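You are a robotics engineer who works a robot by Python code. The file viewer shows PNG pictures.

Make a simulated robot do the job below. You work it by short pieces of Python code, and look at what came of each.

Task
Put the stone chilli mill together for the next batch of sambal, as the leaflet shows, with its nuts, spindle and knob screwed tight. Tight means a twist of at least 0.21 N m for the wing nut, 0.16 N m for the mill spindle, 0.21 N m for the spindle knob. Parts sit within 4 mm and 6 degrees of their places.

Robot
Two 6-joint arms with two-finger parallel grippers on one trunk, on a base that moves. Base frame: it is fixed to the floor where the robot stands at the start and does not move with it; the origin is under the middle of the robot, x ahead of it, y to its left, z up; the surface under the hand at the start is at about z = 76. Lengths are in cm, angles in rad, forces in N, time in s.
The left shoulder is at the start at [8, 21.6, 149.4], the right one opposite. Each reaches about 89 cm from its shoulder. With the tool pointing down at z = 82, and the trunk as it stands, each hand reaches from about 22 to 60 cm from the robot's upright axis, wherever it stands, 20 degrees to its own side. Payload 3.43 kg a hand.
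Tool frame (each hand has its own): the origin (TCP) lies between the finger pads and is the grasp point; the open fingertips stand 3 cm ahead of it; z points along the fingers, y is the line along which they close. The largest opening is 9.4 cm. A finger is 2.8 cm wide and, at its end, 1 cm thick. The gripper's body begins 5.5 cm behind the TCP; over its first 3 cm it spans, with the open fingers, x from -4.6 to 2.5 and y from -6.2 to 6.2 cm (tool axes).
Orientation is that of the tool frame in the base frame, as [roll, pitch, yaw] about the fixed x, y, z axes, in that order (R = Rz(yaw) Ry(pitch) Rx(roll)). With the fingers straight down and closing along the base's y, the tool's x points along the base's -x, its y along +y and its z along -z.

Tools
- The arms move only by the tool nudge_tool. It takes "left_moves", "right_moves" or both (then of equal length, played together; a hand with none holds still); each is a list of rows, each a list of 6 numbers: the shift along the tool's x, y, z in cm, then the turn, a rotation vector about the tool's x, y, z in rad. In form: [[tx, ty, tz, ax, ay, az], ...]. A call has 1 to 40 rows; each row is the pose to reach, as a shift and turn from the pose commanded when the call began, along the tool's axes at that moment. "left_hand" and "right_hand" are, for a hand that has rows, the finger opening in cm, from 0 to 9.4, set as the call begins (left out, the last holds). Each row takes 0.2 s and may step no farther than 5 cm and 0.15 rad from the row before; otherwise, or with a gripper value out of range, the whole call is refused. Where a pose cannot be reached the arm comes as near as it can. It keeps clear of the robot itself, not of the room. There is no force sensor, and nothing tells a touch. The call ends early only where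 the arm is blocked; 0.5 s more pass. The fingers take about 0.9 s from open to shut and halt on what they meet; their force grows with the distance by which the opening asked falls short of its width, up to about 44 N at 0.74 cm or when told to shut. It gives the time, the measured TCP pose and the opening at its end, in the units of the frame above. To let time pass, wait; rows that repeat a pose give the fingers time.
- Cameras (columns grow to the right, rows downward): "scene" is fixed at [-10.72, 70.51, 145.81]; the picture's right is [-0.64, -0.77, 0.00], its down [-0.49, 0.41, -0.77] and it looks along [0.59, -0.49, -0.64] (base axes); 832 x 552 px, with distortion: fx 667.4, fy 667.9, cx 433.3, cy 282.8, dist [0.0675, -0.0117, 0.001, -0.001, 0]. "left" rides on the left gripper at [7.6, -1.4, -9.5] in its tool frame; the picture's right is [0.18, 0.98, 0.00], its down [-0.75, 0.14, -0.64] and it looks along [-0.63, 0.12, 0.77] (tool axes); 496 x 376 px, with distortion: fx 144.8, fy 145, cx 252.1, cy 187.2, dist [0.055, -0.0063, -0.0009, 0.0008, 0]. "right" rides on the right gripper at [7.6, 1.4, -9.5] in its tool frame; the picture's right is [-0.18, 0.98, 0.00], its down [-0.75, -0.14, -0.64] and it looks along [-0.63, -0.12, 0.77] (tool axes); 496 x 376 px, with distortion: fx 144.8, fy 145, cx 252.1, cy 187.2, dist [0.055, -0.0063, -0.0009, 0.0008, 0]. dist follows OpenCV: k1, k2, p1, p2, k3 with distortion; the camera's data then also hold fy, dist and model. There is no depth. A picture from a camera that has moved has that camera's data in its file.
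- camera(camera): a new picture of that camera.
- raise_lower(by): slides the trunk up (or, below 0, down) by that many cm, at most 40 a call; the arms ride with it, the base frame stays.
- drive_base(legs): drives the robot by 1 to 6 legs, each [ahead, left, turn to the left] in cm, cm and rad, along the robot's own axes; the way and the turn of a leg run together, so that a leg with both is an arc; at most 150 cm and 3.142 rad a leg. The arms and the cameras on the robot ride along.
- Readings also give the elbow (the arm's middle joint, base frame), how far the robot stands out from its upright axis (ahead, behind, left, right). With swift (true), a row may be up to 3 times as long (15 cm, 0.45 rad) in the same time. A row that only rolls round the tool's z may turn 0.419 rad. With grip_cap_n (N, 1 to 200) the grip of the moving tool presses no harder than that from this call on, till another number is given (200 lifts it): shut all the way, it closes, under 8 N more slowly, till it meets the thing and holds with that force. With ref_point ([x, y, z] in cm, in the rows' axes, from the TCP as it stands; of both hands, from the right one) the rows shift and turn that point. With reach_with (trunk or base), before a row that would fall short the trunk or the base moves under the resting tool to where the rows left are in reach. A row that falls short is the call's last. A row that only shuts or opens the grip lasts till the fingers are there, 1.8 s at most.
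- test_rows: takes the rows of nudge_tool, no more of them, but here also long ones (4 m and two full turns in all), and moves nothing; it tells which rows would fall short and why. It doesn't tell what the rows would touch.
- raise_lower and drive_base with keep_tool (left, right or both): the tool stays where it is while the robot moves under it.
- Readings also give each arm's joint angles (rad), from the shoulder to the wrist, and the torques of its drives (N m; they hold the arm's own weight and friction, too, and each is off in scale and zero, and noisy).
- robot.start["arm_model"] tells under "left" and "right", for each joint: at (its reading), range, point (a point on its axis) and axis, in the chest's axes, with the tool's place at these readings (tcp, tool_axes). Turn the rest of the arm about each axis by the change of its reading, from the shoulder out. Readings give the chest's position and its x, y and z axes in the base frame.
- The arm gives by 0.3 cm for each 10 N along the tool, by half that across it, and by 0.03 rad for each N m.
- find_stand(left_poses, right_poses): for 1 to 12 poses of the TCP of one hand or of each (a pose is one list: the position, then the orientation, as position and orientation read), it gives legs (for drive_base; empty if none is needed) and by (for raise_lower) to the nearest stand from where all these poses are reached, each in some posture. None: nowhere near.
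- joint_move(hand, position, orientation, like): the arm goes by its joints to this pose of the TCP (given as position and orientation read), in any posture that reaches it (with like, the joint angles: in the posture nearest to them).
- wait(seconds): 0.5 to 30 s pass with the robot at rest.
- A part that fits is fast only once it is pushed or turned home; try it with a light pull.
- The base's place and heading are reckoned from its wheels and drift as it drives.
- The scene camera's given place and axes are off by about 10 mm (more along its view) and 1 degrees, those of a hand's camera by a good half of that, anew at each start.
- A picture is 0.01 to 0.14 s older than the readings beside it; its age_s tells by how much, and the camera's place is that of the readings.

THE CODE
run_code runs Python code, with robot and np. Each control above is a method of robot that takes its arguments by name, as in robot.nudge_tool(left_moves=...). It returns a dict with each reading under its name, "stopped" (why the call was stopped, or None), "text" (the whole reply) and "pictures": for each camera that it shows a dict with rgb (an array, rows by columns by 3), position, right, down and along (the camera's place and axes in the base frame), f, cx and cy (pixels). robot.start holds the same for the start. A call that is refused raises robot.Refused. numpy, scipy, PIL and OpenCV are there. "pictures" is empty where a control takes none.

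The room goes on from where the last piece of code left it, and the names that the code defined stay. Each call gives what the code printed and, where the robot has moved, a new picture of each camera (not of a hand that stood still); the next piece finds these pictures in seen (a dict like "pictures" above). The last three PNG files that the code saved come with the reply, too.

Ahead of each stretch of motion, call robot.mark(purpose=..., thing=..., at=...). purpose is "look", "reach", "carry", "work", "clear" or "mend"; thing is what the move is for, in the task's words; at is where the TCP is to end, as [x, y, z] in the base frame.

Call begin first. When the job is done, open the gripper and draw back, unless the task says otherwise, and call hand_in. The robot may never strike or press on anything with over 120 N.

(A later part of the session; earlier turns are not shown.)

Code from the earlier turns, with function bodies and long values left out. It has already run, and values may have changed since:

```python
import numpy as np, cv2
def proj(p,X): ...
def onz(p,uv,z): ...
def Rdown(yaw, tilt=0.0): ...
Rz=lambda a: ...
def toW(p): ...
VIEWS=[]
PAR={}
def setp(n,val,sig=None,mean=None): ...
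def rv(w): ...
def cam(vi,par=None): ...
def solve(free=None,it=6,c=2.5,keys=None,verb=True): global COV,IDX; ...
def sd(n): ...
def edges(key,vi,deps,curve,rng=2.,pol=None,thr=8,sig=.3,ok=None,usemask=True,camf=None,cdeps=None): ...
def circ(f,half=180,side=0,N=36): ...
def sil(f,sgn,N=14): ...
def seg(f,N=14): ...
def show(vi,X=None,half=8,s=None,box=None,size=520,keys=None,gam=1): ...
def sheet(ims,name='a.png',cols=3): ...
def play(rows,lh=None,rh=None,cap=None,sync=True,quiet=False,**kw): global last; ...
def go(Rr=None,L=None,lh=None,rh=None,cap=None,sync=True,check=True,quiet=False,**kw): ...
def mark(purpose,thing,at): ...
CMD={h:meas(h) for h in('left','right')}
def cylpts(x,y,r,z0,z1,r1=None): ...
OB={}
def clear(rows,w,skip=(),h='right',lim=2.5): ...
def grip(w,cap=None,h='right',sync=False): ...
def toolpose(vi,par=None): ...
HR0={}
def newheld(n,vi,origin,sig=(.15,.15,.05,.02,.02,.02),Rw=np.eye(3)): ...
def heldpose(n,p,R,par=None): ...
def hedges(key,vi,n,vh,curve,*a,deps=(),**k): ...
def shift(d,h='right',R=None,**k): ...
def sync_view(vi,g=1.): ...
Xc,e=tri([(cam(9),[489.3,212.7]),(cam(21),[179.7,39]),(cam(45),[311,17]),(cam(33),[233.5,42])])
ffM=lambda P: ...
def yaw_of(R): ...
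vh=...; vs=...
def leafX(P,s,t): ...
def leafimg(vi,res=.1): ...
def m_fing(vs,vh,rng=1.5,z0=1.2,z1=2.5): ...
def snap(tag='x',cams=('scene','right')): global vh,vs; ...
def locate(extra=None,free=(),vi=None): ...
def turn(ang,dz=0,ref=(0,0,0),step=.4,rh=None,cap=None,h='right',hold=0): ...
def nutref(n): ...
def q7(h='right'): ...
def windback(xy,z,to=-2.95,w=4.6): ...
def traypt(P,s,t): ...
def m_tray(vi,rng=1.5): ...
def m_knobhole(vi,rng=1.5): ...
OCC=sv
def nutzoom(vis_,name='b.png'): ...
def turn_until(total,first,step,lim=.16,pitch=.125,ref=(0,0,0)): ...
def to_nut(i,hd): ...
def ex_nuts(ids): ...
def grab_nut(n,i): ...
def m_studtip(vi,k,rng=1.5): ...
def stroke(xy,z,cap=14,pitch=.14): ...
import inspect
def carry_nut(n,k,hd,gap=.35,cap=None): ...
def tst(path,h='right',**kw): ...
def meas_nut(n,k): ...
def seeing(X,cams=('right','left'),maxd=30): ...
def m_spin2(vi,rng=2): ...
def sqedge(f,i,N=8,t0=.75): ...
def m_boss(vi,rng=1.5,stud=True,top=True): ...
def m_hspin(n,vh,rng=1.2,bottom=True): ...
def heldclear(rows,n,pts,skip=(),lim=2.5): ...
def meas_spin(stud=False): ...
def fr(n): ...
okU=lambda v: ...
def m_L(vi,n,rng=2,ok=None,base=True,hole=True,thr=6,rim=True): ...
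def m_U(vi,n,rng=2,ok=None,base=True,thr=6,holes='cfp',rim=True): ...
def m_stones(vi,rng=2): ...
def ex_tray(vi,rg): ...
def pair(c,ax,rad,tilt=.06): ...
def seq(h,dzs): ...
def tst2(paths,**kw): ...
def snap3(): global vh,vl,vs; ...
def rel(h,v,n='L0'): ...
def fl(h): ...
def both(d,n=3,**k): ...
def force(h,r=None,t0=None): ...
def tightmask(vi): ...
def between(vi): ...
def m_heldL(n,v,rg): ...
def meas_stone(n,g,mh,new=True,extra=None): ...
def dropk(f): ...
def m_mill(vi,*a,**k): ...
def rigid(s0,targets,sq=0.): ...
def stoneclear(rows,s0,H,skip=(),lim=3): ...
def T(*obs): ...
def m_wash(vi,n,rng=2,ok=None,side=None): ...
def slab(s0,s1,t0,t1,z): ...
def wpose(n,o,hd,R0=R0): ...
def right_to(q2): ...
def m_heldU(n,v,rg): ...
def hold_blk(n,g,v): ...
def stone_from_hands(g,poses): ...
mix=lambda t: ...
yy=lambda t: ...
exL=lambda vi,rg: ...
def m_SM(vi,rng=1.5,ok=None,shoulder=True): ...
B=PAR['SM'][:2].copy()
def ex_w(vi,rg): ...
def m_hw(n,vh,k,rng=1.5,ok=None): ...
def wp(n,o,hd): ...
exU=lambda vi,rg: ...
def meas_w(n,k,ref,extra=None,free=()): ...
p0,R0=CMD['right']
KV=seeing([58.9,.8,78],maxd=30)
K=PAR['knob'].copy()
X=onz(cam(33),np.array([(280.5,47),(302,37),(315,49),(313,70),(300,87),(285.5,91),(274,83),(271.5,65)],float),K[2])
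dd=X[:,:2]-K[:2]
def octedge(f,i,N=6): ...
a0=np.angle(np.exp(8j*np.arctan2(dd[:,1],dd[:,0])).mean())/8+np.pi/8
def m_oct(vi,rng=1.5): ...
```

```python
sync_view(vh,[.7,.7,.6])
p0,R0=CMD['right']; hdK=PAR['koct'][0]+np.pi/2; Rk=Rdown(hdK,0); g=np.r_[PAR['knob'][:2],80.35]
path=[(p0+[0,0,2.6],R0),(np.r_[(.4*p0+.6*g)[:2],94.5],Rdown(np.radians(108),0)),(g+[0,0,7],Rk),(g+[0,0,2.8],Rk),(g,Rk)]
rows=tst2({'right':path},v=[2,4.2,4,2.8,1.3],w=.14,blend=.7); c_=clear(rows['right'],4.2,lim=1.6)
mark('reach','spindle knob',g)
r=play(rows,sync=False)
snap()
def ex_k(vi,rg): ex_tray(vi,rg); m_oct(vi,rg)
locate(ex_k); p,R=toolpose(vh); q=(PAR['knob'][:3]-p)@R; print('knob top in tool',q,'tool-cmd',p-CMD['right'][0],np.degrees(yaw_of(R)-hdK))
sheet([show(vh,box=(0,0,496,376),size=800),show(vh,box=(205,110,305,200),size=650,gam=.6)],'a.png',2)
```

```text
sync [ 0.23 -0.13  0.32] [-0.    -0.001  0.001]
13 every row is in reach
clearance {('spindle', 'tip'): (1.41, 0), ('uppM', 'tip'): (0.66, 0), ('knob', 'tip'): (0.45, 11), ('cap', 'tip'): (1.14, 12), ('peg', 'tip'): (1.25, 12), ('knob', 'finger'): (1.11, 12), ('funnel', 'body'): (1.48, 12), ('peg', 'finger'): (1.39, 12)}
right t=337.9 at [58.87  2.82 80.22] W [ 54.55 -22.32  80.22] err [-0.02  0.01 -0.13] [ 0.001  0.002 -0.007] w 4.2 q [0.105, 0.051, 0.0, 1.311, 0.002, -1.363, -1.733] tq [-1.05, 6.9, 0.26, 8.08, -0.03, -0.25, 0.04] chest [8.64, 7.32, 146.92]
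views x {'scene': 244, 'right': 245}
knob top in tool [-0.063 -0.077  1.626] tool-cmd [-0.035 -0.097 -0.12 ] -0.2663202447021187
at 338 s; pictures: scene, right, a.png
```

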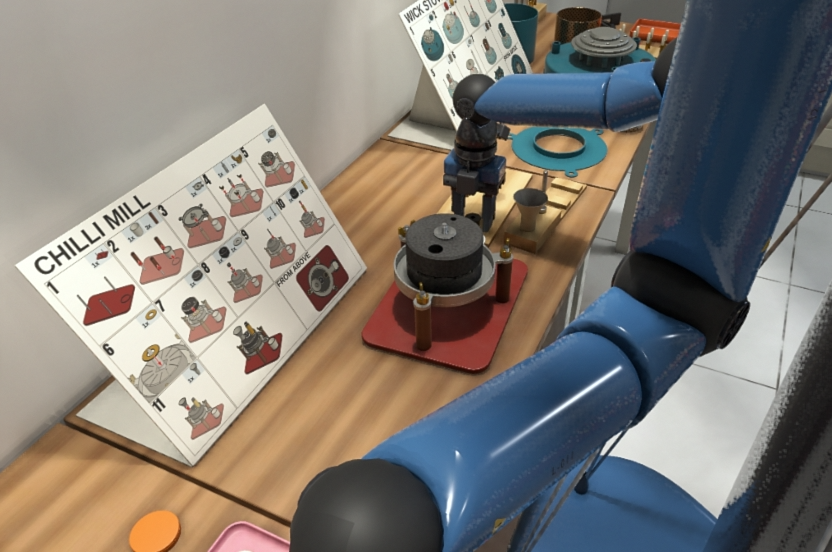

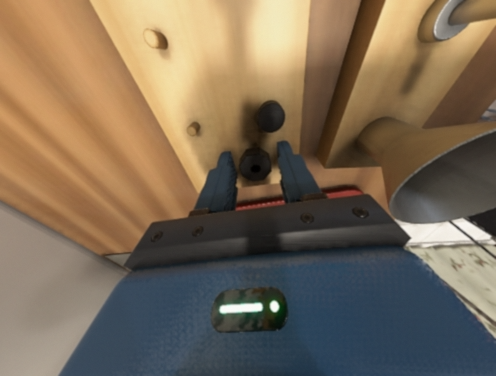

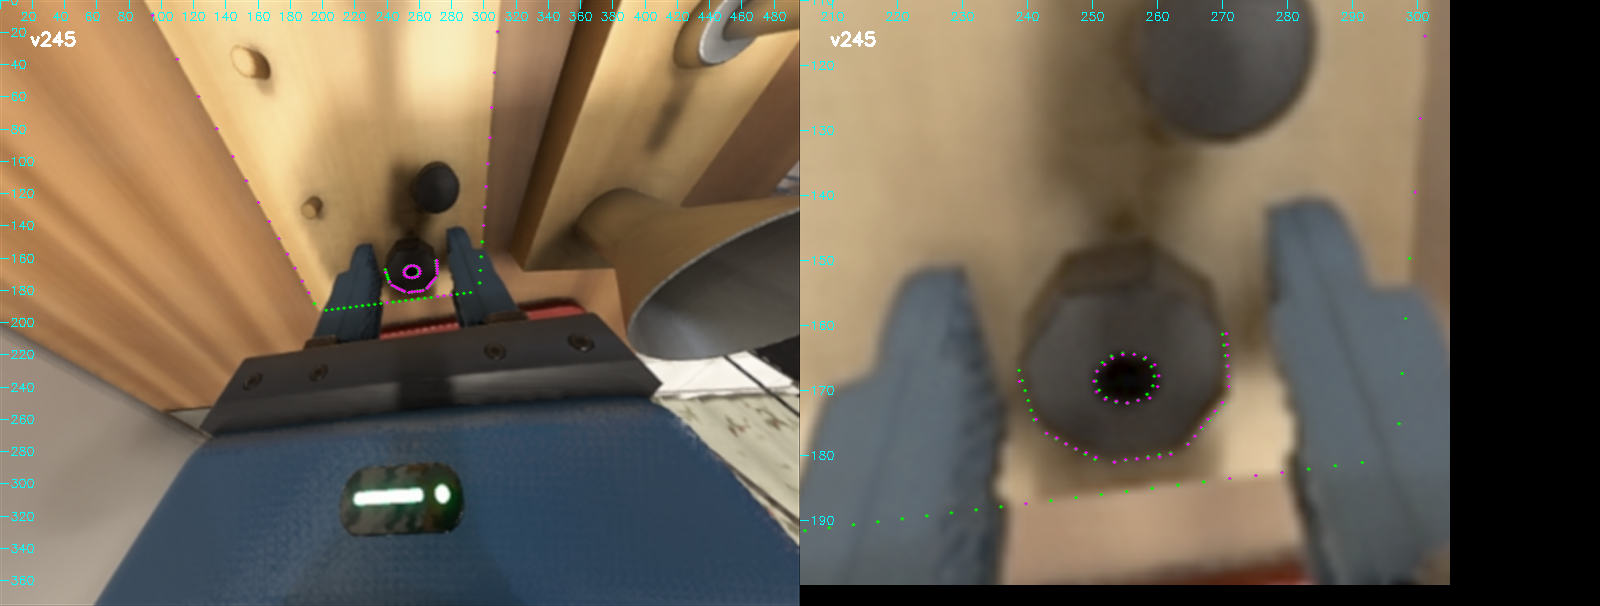

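```python
sync_view(vh,.6); grip(0,cap=30)
snap(); OB.pop('knob'); locate(ex_tray)
p,R=toolpose(vh); q=(PAR['knob'][:3]-p)@R; print(q)
HKH=PAR['knob'][2]-PAR['tube'][2]
newheld('HK',vh,p+R@[q[0],0,q[2]+HKH],(.1,.08,.05,.015,.015,.03),Rw=Rz(yaw_of(R)))
def m_hk(n,vh,rng=1.3):
    a=PAR['koct'][1]
    hedges('i',vh,n,vh,circ(lambda P:(0,0,HKH,.42),N=16),rng,pol=(1,1,1),thr=3,usemask=False)
    for i in(0,1,7): hedges('o%d'%i,vh,n,vh,octedge(lambda P:(0,0,0,a,HKH),i),rng,thr=4,usemask=False)
for it in range(3): m_hk('HK',vh); solve(['HK'],verb=False)
print(HR0['HK']@PAR['HK'][:3],PAR['HK'][3:]); im0=show(vh,box=(215,125,295,200),size=600,gam=.6)
sync_view(vh,.4)
p0,R0=CMD['right']; o0,A0=heldpose('HK',p0,R0)
path=[wp('HK',o0+[0,0,2.5],np.degrees(hdK)),wp('HK',o0+[-1,1.5,10],140),wp('HK',np.r_[(.45*o0[:2]+.55*B),93.2],180),wp('HK',np.r_[B+[.15,-.2],93.4],209),wp('HK',np.r_[B,92.35],209)]
rows=tst2({'right':path},v=[1.6,4,4.5,4,.7],w=.14,blend=.7)
c_=clear(rows['right'],2.84,lim=2); heldclear(rows['right'],'HK',np.vstack([cylpts(0,0,r_,0,.2) for r_ in(.46,1,1.55)]))
sheet([im0],'a.png')
```

```text
sync [-0.04 -0.1  -0.12] [ 0.003  0.002 -0.005]
right t=340.1 at [58.84  2.84 80.25] W [ 54.53 -22.29  80.25] err [-0.03  0.08 -0.03] [ 0.003 -0.003 -0.004] w 2.81 q [0.106, 0.047, 0.0, 1.316, 0.005, -1.361, -1.735] tq [-0.85, 7.51, 0.24, 7.21, -0.02, -0.12, 0.01] chest [8.63, 7.32, 146.92]
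views x {'scene': 246, 'right': 247}
[-0.081 -0.078  1.662]
[-0.039 -0.038  3.563] [-0.002 -0.     0.003]
sync [-0.01 -0.06 -0.01] [ 0.005 -0.004 -0.003]
16 every row is in reach
clearance {('funnel', 'body'): (1.87, 0), ('cap', 'tip'): (1.06, 0), ('peg', 'tip'): (1.98, 0), ('spindle', 'tip'): (1.35, 15)}
held clearance {'cap': (1.39, 0), 'spindle': (0.36, 15), 'uppM': (1.88, 15)}
at 340 s; pictures: scene, right, a.png
```

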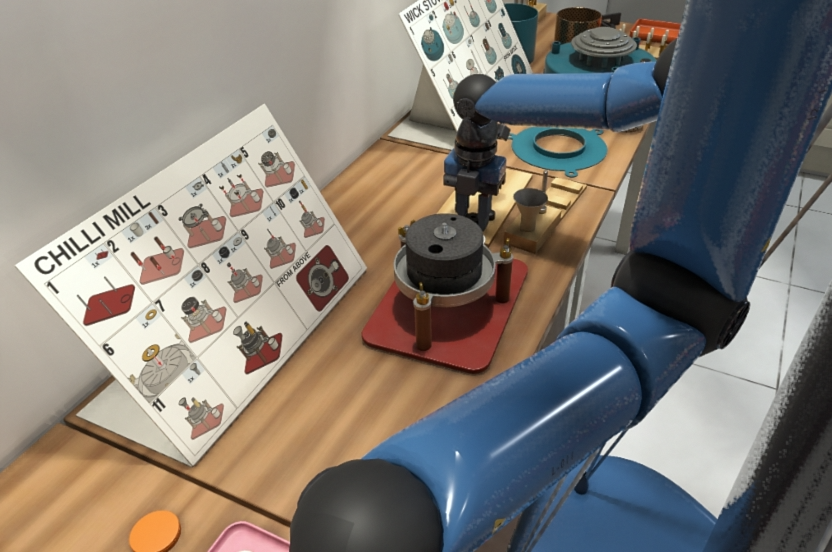

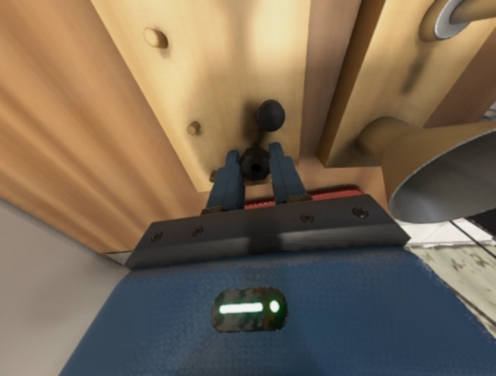

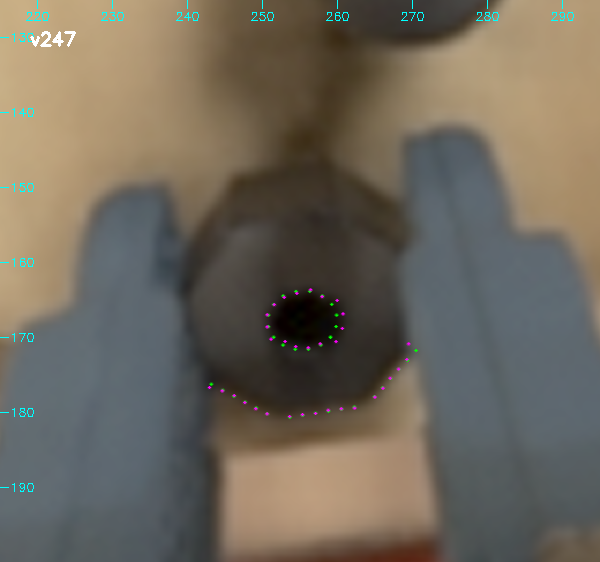

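```python
mark('carry','spindle knob',path[-1][0])
r=play(rows,sync=False)
def meas_k():
    snap(); o_=heldpose('HK',*toolpose(vh))[0]; OCC['held']=(o_[0],o_[1],1.6,o_[2],o_[2]+1.9)
    locate(exU,free=['UM']); OCC.pop('held')
    for it in range(2): m_hk('HK',vh); solve(['HK','v%d'%vh],verb=False)
    o_,A=heldpose('HK',*toolpose(vh)); d=o_-np.r_[B,92.03]
    print('knob bottom minus tip',d,'axis',A[:,2],'tool-cmd',toolpose(vh)[0]-CMD['right'][0],HR0['HK']@PAR['HK'][:3],PAR['UM'])
    sheet([show(vh,box=(180,80,330,220),size=750,gam=.6),show(vs,np.r_[B,92],half=5,size=700,gam=.7)],'a.png',2); return d
d=meas_k()
```

```text
right t=343.7 at [46.23 20.46 95.91] W [50.55 -0.99 95.91] err [ 0.09  0.05 -0.  ] [-0.     0.006 -0.003] w 2.81 q [-0.506, 0.03, 0.0, 1.831, 0.003, -1.864, -2.704] tq [-1.11, 6.99, 0.14, 7.98, 0.03, -0.09, 0.04] chest [8.63, 7.32, 146.92]
views x {'scene': 248, 'right': 249}
knob bottom minus tip [0.17  0.037 0.264] axis [0.004 0.001 1.   ] tool-cmd [ 0.193  0.035 -0.072] [-0.04  -0.042  3.547] [46.085 20.474 86.777 -0.004  0.005  0.519]
at 344 s; pictures: scene, right, a.png
```

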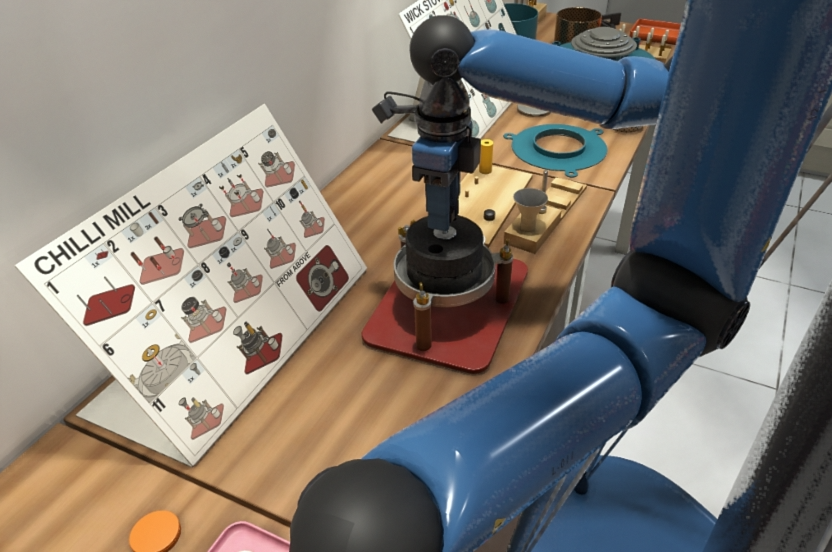

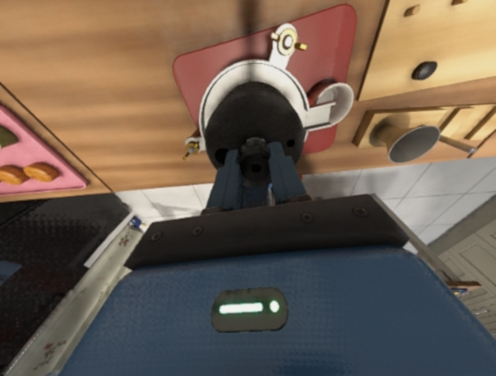

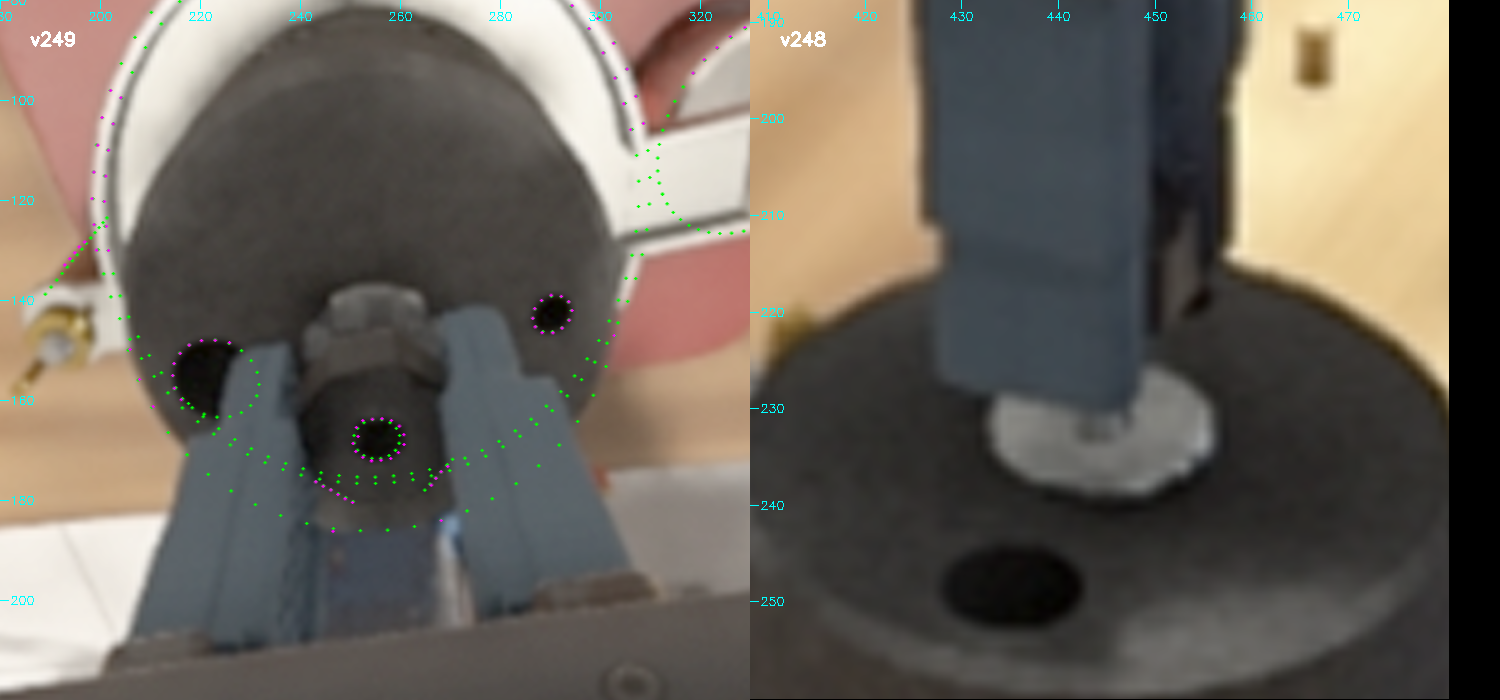

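```python
p0,R0=CMD['right']; mark('work','spindle knob',[*B,94.2])
r=go([(p0+[-.15,-.05,-.1],R0),(p0+[-.15,-.05,-.75],R0)],v=[.15,.3],ease=0.5,blend=.5,sync=False)
d=meas_k()
```

```text
right t=344.6 at [45.91 20.44 95.33] W [50.25 -0.88 95.33] err [-0.08  0.08  0.17] [-0.002  0.005 -0.003] w 2.81 q [-0.513, 0.024, 0.0, 1.82, 0.002, -1.848, -2.697] tq [-1.59, 6.7, 0.17, 7.98, 0.21, -0.04, 0.01] chest [8.63, 7.31, 146.92]
views x {'scene': 250, 'right': 251}
knob bottom minus tip [-0.062  0.013 -0.242] axis [ 0.01  -0.002  1.   ] tool-cmd [0.115 0.06  0.16 ] [-0.041 -0.039  3.534] [46.086 20.472 86.779 -0.004  0.004  0.519]
at 345 s; pictures: scene, right, a.png
```

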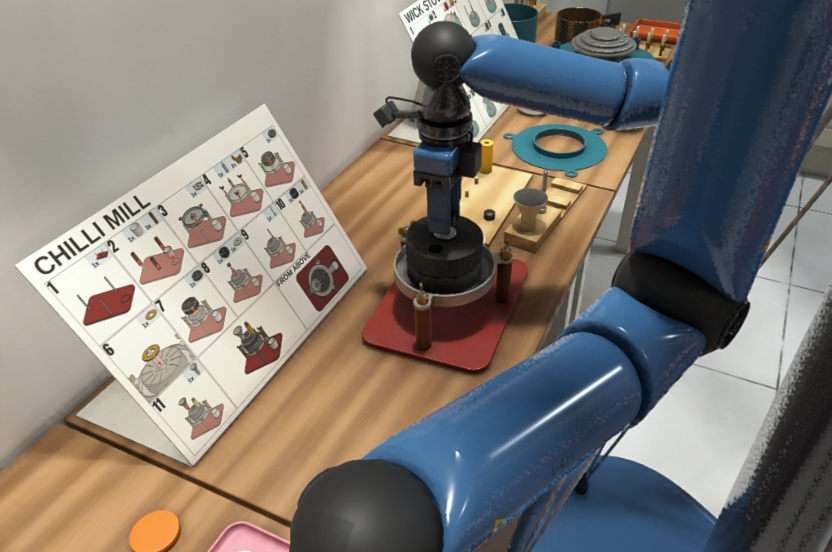

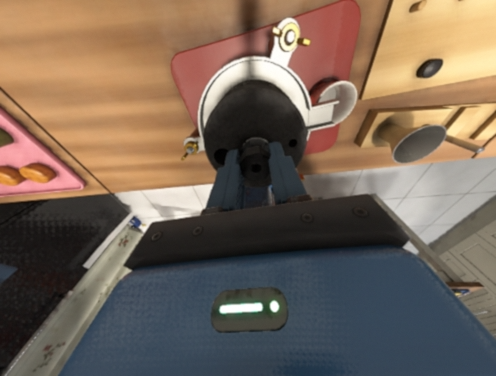

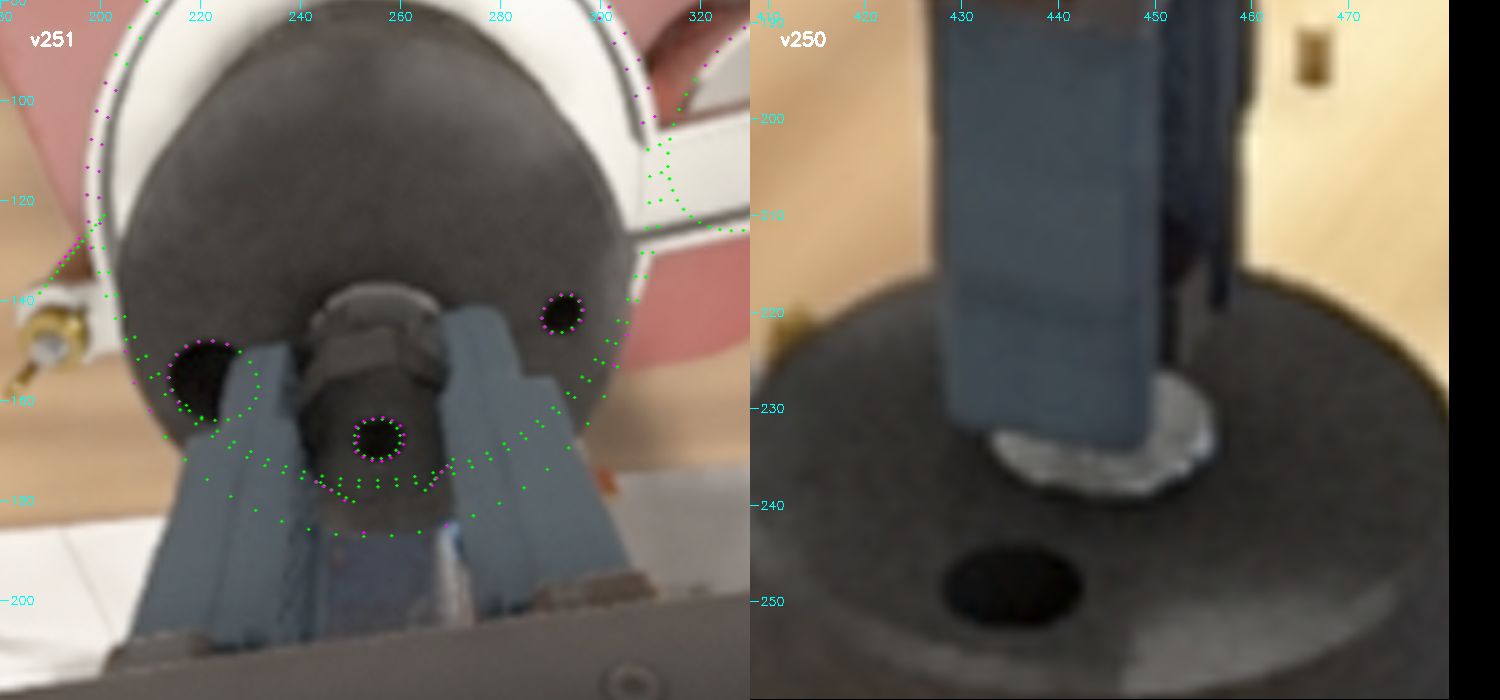

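```python
sync_view(vh,.9)
shift([.05,-.01,-.85],n=3)
d=meas_k()
```

```text
sync [0.11 0.06 0.16] [0.001 0.007 0.   ]
right t=345.4 at [45.96 20.42 94.67] W [50.28 -0.92 94.67] err [-0.19  0.01  0.21] [-0.002 -0.001 -0.003] w 2.81 q [-0.511, 0.021, 0.0, 1.803, 0.0, -1.827, -2.698] tq [-0.6, 4.62, 0.23, 5.35, 0.36, -0.36, -0.1] chest [8.62, 7.31, 146.93]
views x {'scene': 252, 'right': 253}
knob bottom minus tip [-0.028 -0.033 -0.945] axis [ 0.015 -0.006  1.   ] tool-cmd [-0.014 -0.013  0.153] [-0.041 -0.035  3.524] [46.087 20.471 86.778 -0.004  0.004  0.519]
at 345 s; pictures: scene, right, a.png
```

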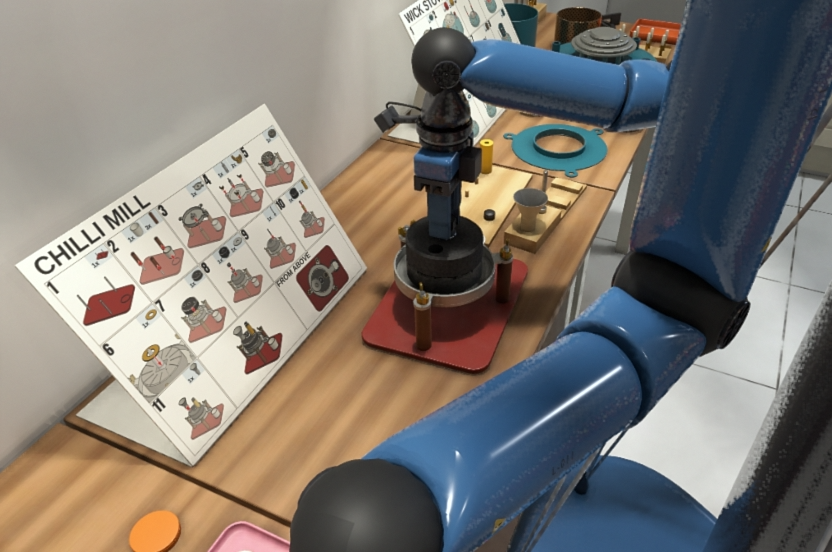

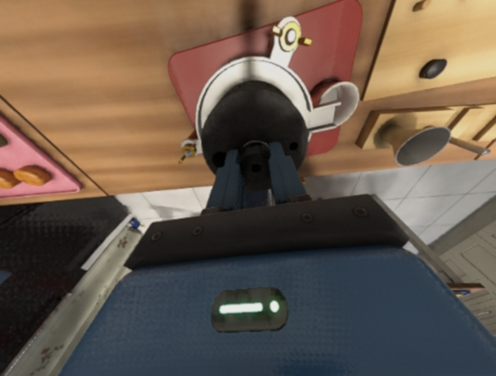

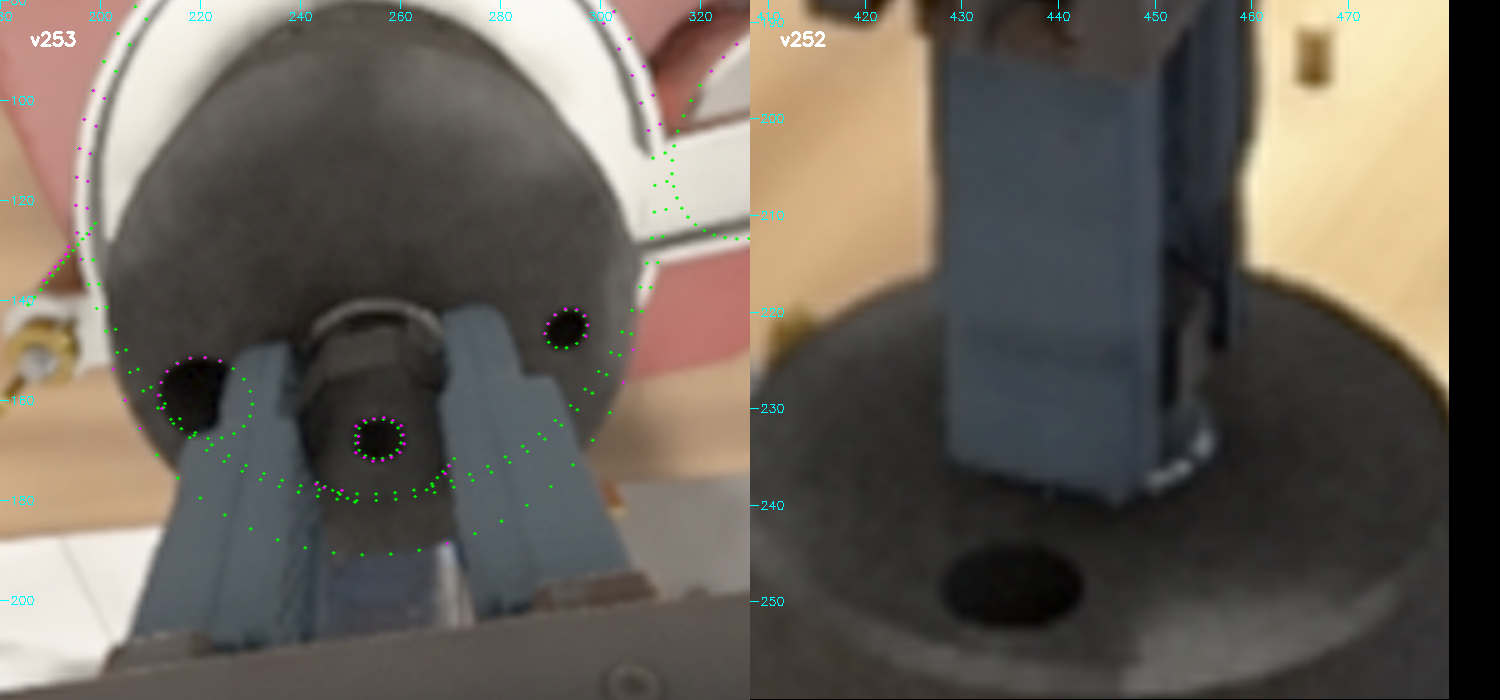

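```python
r=turn(2.95-q7(),.02,ref=(-.04,-.01,0),rh=0,cap=18)
XY=CMD['right'][0][:2].copy(); print(CMD['right'][0])
d=meas_k()
```

```text
right t=349.1 at [46.04 20.36 94.51] W [50.33 -1.   94.51] err [-0.09 -0.07  0.07] [-0.001 -0.004 -0.003] w 2.78 q [-0.515, 0.017, 0.0, 1.803, -0.003, -1.817, 2.953] tq [-1.67, 5.8, 0.26, 7.07, 0.95, 0.11, 0.07] chest [8.58, 7.23, 146.94]
[46.132 20.428 94.436]
views x {'scene': 254, 'right': 255}
knob bottom minus tip [-0.004 -0.072 -1.096] axis [ 0.017 -0.013  1.   ] tool-cmd [-0.003 -0.048  0.032] [-0.053 -0.032  3.534] [46.088 20.471 86.777 -0.004  0.004  0.519]
at 349 s; pictures: scene, right, a.png
```

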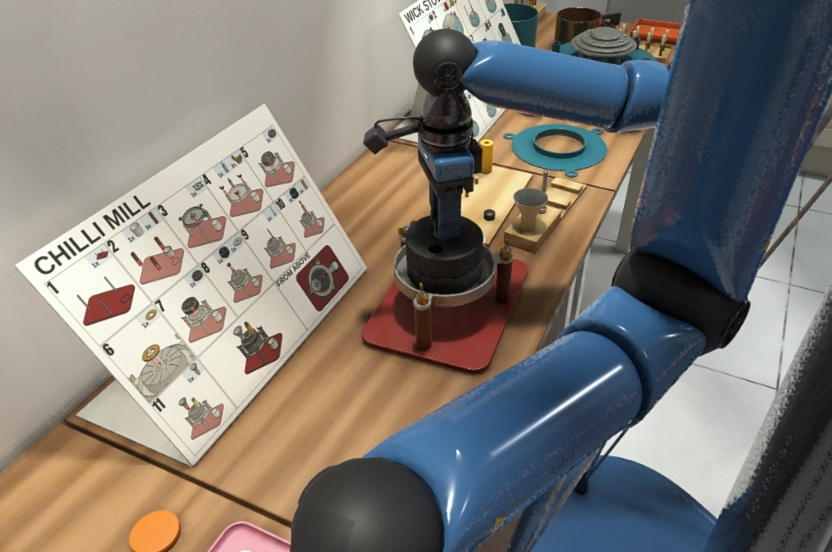

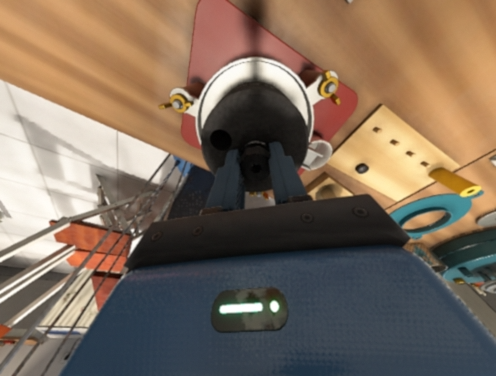

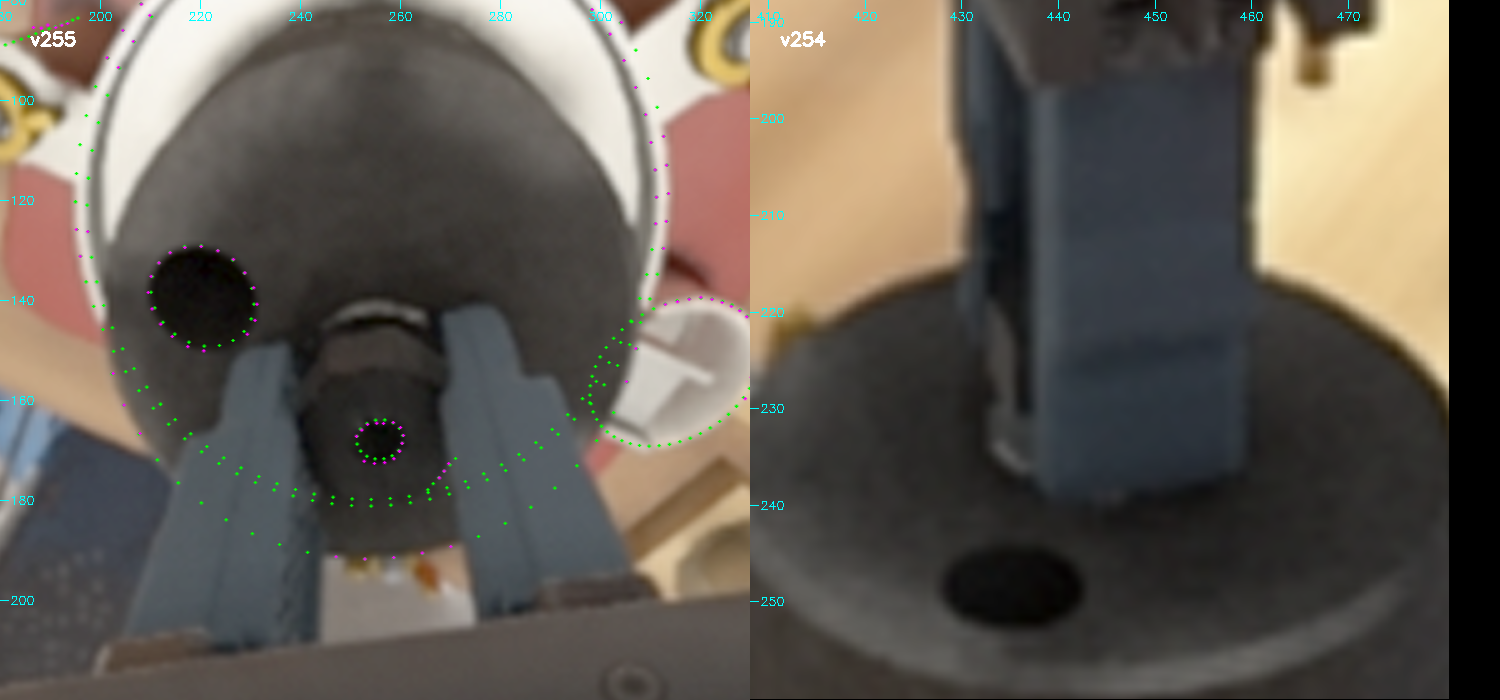

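```python
XY=XY+[-.02,.01]; BK=7*np.pi/4
def kback(z): 
    grip(4.1); p0,R0=CMD['right']; N=15; wts=np.ones(N); wts[0]=wts[-1]=.5; fr_=np.cumsum(wts)/wts.sum(); p1=np.r_[XY,z]
    play({'right':[(p0+(p1-p0)*f,R0@rv(np.array([0,0,-BK*f]))) for f in fr_]},sync=False); grip(0,cap=18)
kback(94.42); r=turn(BK,.14)
if r['right_joint torques'][6]<.17:
    kback(94.32); r=turn(BK,.14)
if r['right_joint torques'][6]<.17:
    kback(94.25); done=turn_until(BK,2.0,.8,lim=.17,pitch=.14)
snap(); sheet([show(vh,box=(200,110,310,200),size=600,gam=.6),show(vs,np.r_[B,92],half=5,size=500,gam=.7)],'a.png',2)
```

```text
right t=350.0 at [45.84 20.66 94.58] W [50.28 -0.65 94.58] err [-0.29  0.23  0.14] [-0.001 -0.004 -0.003] w 4.08 q [-0.52, 0.016, 0.0, 1.799, -0.003, -1.813, 2.958] tq [-0.35, 6.88, 0.27, 8.46, 0.05, -0.23, -0.03] chest [8.64, 7.27, 147.06]
right t=353.3 at [45.8  20.45 94.54] W [50.15 -0.82 94.54] err [-0.31  0.01  0.12] [ 0.001 -0.001  0.003] w 4.08 q [-0.517, 0.019, 0.0, 1.799, 0.002, -1.817, -2.55] tq [-1.0, 7.34, 0.2, 7.87, -0.05, -0.27, -0.01] chest [8.66, 7.27, 147.06]
right t=354.5 at [45.75 20.36 94.51] W [50.07 -0.88 94.51] err [-0.36 -0.08  0.09] [-0.003 -0.002 -0.006] w 2.8 q [-0.515, 0.019, 0.0, 1.798, 0.002, -1.82, -2.543] tq [-0.46, 7.88, 0.25, 7.83, 0.21, 0.3, -0.11] chest [8.58, 7.36, 147.09]
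right t=357.9 at [45.98 20.23 94.29] W [50.22 -1.1  94.29] err [-0.13 -0.21  0.01] [-0.002 -0.003 -0.006] w 2.8 q [-0.511, 0.017, 0.0, 1.796, -0.002, -1.815, 2.955] tq [-1.95, 7.18, 0.16, 6.64, 0.81, 0.37, 0.01] chest [8.54, 7.37, 147.09]
right t=358.8 at [46.03 20.54 94.31] W [50.4  -0.84 94.31] err [-0.08  0.1   0.03] [-0.004 -0.001 -0.   ] w 4.13 q [-0.515, 0.019, 0.0, 1.791, 0.0, -1.812, 2.95] tq [-0.57, 7.0, 0.15, 8.33, 0.07, -0.19, -0.09] chest [8.67, 7.34, 147.12]
right t=362.1 at [45.85 20.46 94.3 ] W [50.2  -0.83 94.3 ] err [-0.26  0.02 -0.02] [-0.003 -0.001 -0.002] w 4.13 q [-0.515, 0.019, 0.0, 1.796, 0.003, -1.819, -2.545] tq [-0.75, 7.08, 0.21, 8.51, -0.05, -0.32, -0.03] chest [8.67, 7.33, 147.12]
right t=363.3 at [45.95 20.31 94.28] W [50.23 -1.01 94.28] err [-0.16 -0.13 -0.04] [-0.    -0.005  0.001] w 2.81 q [-0.515, 0.016, 0.0, 1.798, 0.0, -1.813, -2.546] tq [-2.69, 7.18, 0.2, 7.92, 1.1, 0.01, -0.02] chest [8.67, 7.3, 147.12]
right t=366.7 at [46.06 20.26 94.22] W [50.31 -1.1  94.22] err [-0.05 -0.18  0.04] [-0.003 -0.004 -0.004] w 2.81 q [-0.515, 0.017, 0.0, 1.794, -0.002, -1.812, 2.953] tq [-2.28, 6.63, 0.25, 7.99, 0.66, -0.08, 0.03] chest [8.59, 7.2, 147.05]
right t=367.6 at [45.86 20.44 94.21] W [50.2  -0.86 94.21] err [-0.25  0.    0.03] [-0.003 -0.004 -0.004] w 4.11 q [-0.517, 0.016, 0.0, 1.792, -0.002, -1.81, 2.957] tq [-1.2, 7.21, 0.24, 7.84, -0.02, -0.11, -0.06] chest [8.5, 7.4, 147.05]
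right t=370.9 at [45.85 20.45 94.19] W [50.2  -0.84 94.19] err [-0.26  0.01 -0.06] [-0.006 -0.004  0.001] w 4.11 q [-0.518, 0.019, 0.0, 1.789, -0.003, -1.812, -2.546] tq [-0.87, 6.63, 0.09, 8.06, -0.01, -0.1, 0.04] chest [8.51, 7.38, 147.05]
right t=372.3 at [45.86 20.51 94.24] W [50.23 -0.79 94.24] err [-0.25  0.07 -0.01] [ 0.001 -0.004  0.002] w 2.81 q [-0.513, 0.014, 0.0, 1.794, 0.002, -1.808, -2.55] tq [-1.36, 7.94, 0.16, 8.04, 0.11, 0.65, -0.06] chest [8.47, 7.36, 147.05]
right t=374.0 at [45.96 20.54 94.24] W [50.33 -0.81 94.24] err [-0.15  0.1   0.03] [ 0.003 -0.005  0.004] w 2.81 q [-0.515, 0.017, 0.0, 1.789, 0.002, -1.803, -0.55] tq [-0.97, 5.34, 0.13, 7.77, -0.18, -1.17, 0.24] chest [8.66, 7.3, 147.08]
turned 2.0
views x {'scene': 256, 'right': 257}
at 374 s; pictures: scene, right, a.png
```

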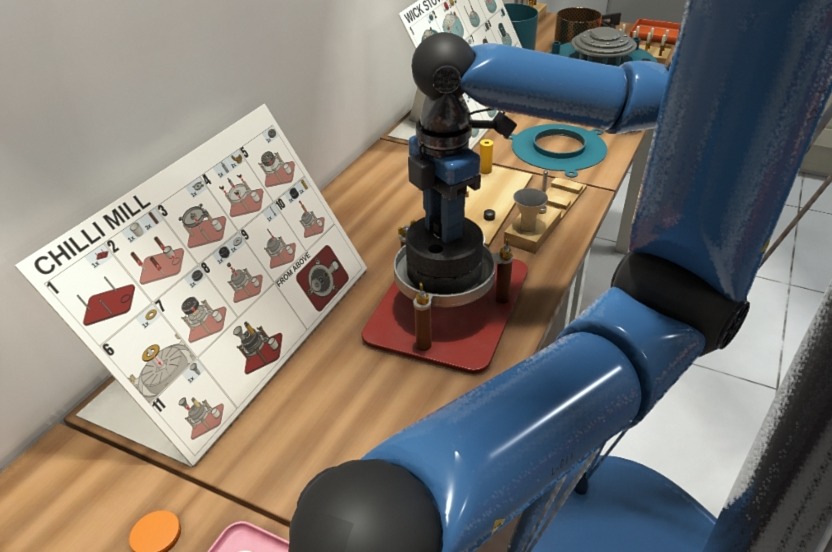

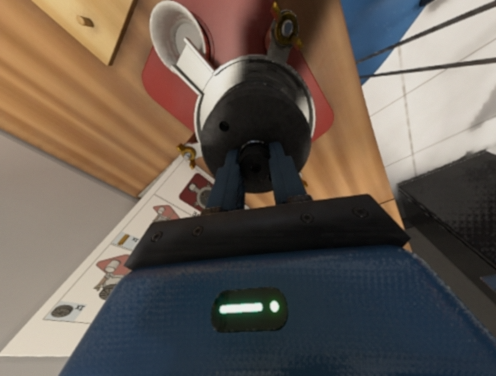

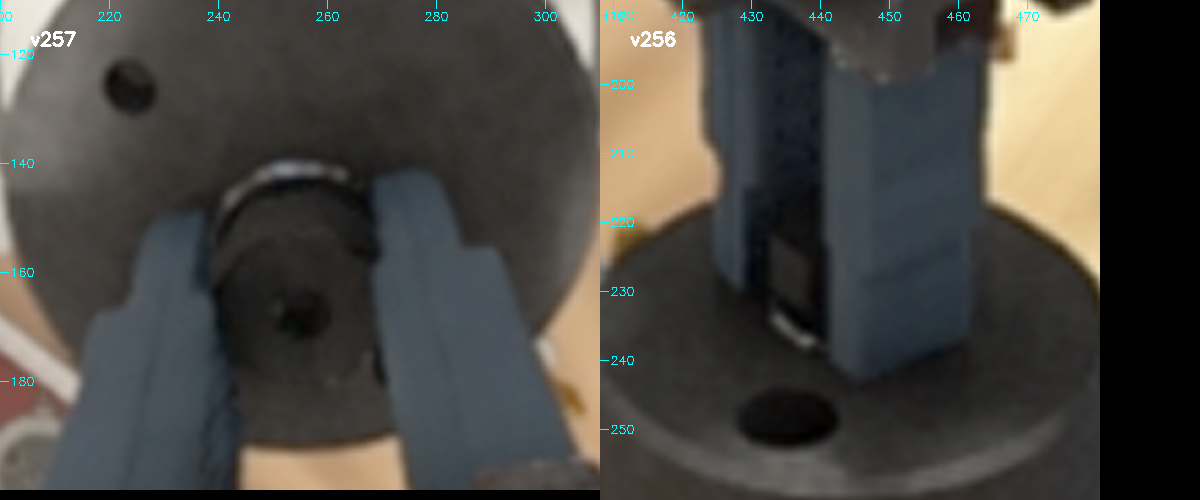

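```python
r=turn(.35)
```

```text
right t=374.7 at [46.01 20.51 94.24] W [50.37 -0.86 94.24] err [-0.1   0.07  0.03] [ 0.003 -0.006  0.002] w 2.81 q [-0.513, 0.016, 0.0, 1.792, 0.0, -1.803, -0.202] tq [-0.49, 6.12, 0.26, 7.97, 0.16, -1.52, 0.27] chest [8.75, 7.41, 147.01]
at 375 s; pictures: scene, right
```

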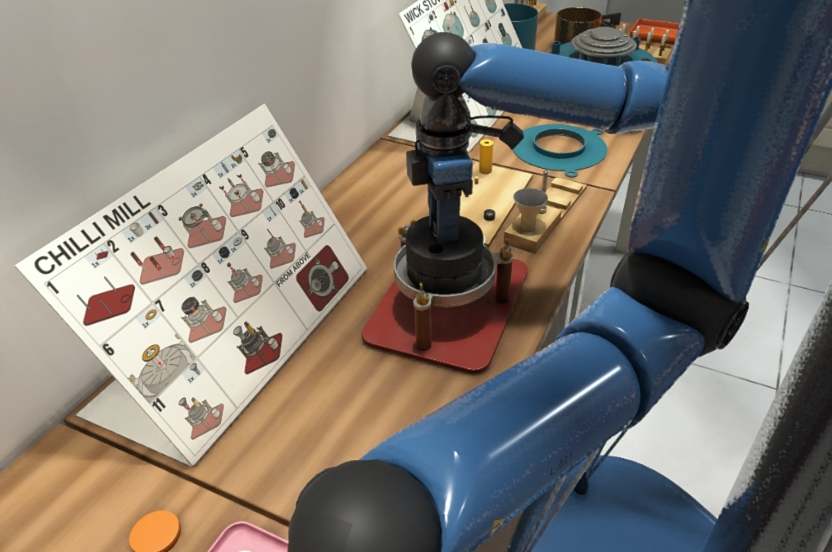

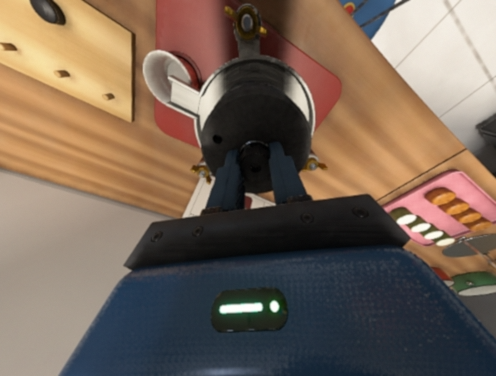

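```python
r=turn(.4)
```

```text
right t=375.4 at [46.12 20.47 94.22] W [50.45 -0.94 94.22] err [0.01 0.03 0.01] [-0.002 -0.006  0.003] w 2.81 q [-0.515, 0.017, 0.0, 1.791, -0.003, -1.806, 0.199] tq [-1.81, 5.89, 0.25, 8.67, 0.79, -1.14, 0.36] chest [8.76, 7.39, 147.02]
at 375 s; pictures: scene, right
```

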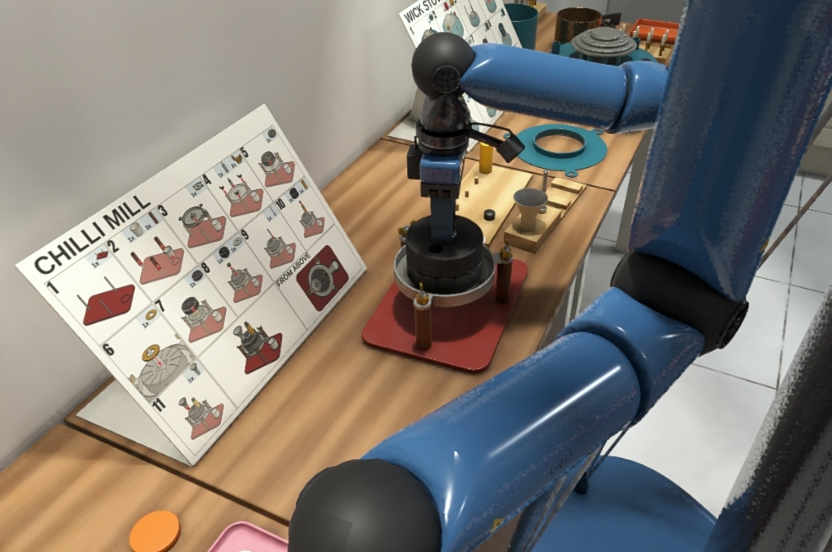

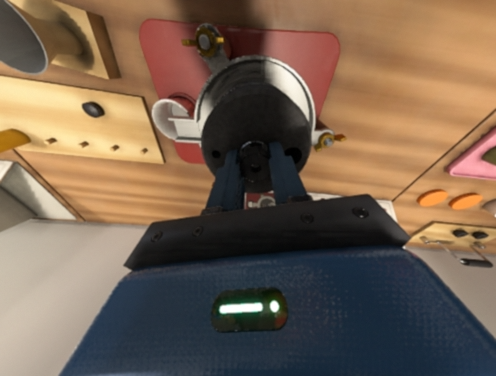

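```python
setp('pin',[52.72,-8.03,.39,86.15,.85,78.17,79.0],[.5,.5,.1,.5,.2,.3,.5])
def m_pin(vi,rng=2,ok=None,top=True):
    for sg in(1,-1): edges('pin_s%d'%sg,vi,['pin'],sil(lambda P:(*P['pin'][:3],80.3,85.6),sg,14),rng,thr=3,ok=ok)
    if top: edges('pin_t',vi,['pin'],circ(lambda P:(*P['pin'][:2],P['pin'][3],P['pin'][2]-.05),70,180,8),rng,thr=4,ok=ok)
    edges('pin_cb',vi,['pin'],circ(lambda P:P['pin'][[0,1,5,4]],60,0,10),rng,thr=4,ok=ok)
    for sd_ in(110,-110): edges('pin_ct%d'%sd_,vi,['pin'],circ(lambda P:(*P['pin'][:2],P['pin'][6]-.08,P['pin'][4]),20,sd_,4),rng,thr=4,ok=ok)
PV=[111,159,161,198,200,202,231,235,245]
for it in range(5):
    for v in PV: m_pin(v,3.5 if it<3 else 1.8,top=v in(198,200,202))
    m_pin(230,1.5,ok=lambda X,uv:uv[:,1]<186)
    solve(['pin'],verb=False)
print(PAR['pin'],sd('pin'))
sheet([show(v,[52.7,-8,81],half=5,size=480,keys=['pin'],gam=.8) for v in (111,159,198,202,231,245,230)],'a.png',4)
g9,m9,_=leafimg(9); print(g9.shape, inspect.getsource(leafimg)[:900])
```

```text
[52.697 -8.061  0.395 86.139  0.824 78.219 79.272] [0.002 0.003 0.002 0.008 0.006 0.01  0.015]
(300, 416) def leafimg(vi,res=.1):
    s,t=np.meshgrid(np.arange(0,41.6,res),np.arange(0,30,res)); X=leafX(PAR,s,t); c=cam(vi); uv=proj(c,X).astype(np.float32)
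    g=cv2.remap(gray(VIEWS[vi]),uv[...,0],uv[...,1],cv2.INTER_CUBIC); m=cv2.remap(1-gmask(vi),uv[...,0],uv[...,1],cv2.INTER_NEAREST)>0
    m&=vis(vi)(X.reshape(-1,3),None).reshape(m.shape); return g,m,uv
at 375 s; pictures: a.png
```

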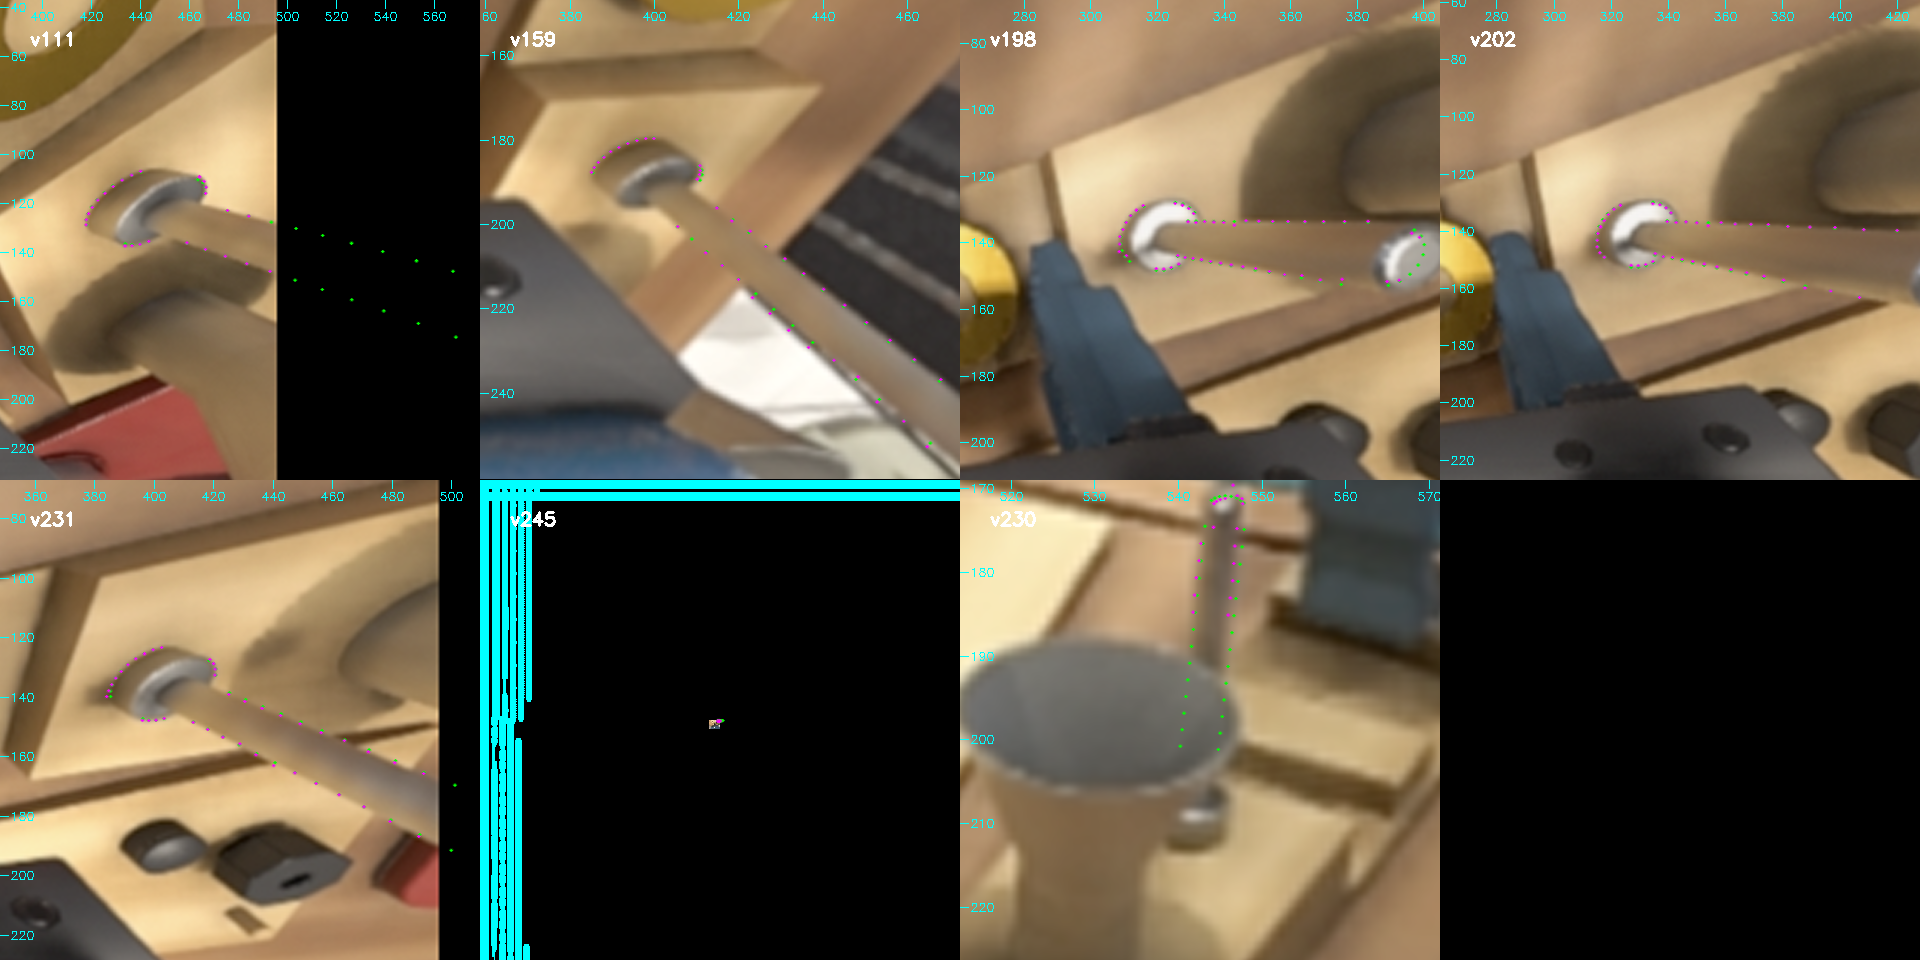

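```python
dropk(lambda k:k[0]=='e' and k[1].startswith('pin_') and k[2]==245)
def leafrgb(vi,res=.045,s0=0,s1=41.6,t0=0,t1=30):
    s,t=np.meshgrid(np.arange(s0,s1,res),np.arange(t0,t1,res)); X=leafX(PAR,s,t); c=cam(vi); uv=proj(c,X).astype(np.float32)
    g=cv2.remap(VIEWS[vi]['rgb'],uv[...,0],uv[...,1],cv2.INTER_CUBIC); return g
ims=[leafrgb(v) for v in(230,188,191,206)]
if toW(leafX(PAR,np.array(0.),np.array(0.)))[2]<toW(leafX(PAR,np.array(0.),np.array(20.)))[2]: ims=[i[::-1] for i in ims]
sheet(ims,'a.png',2)
```

```text
at 375 s; pictures: a.png
```

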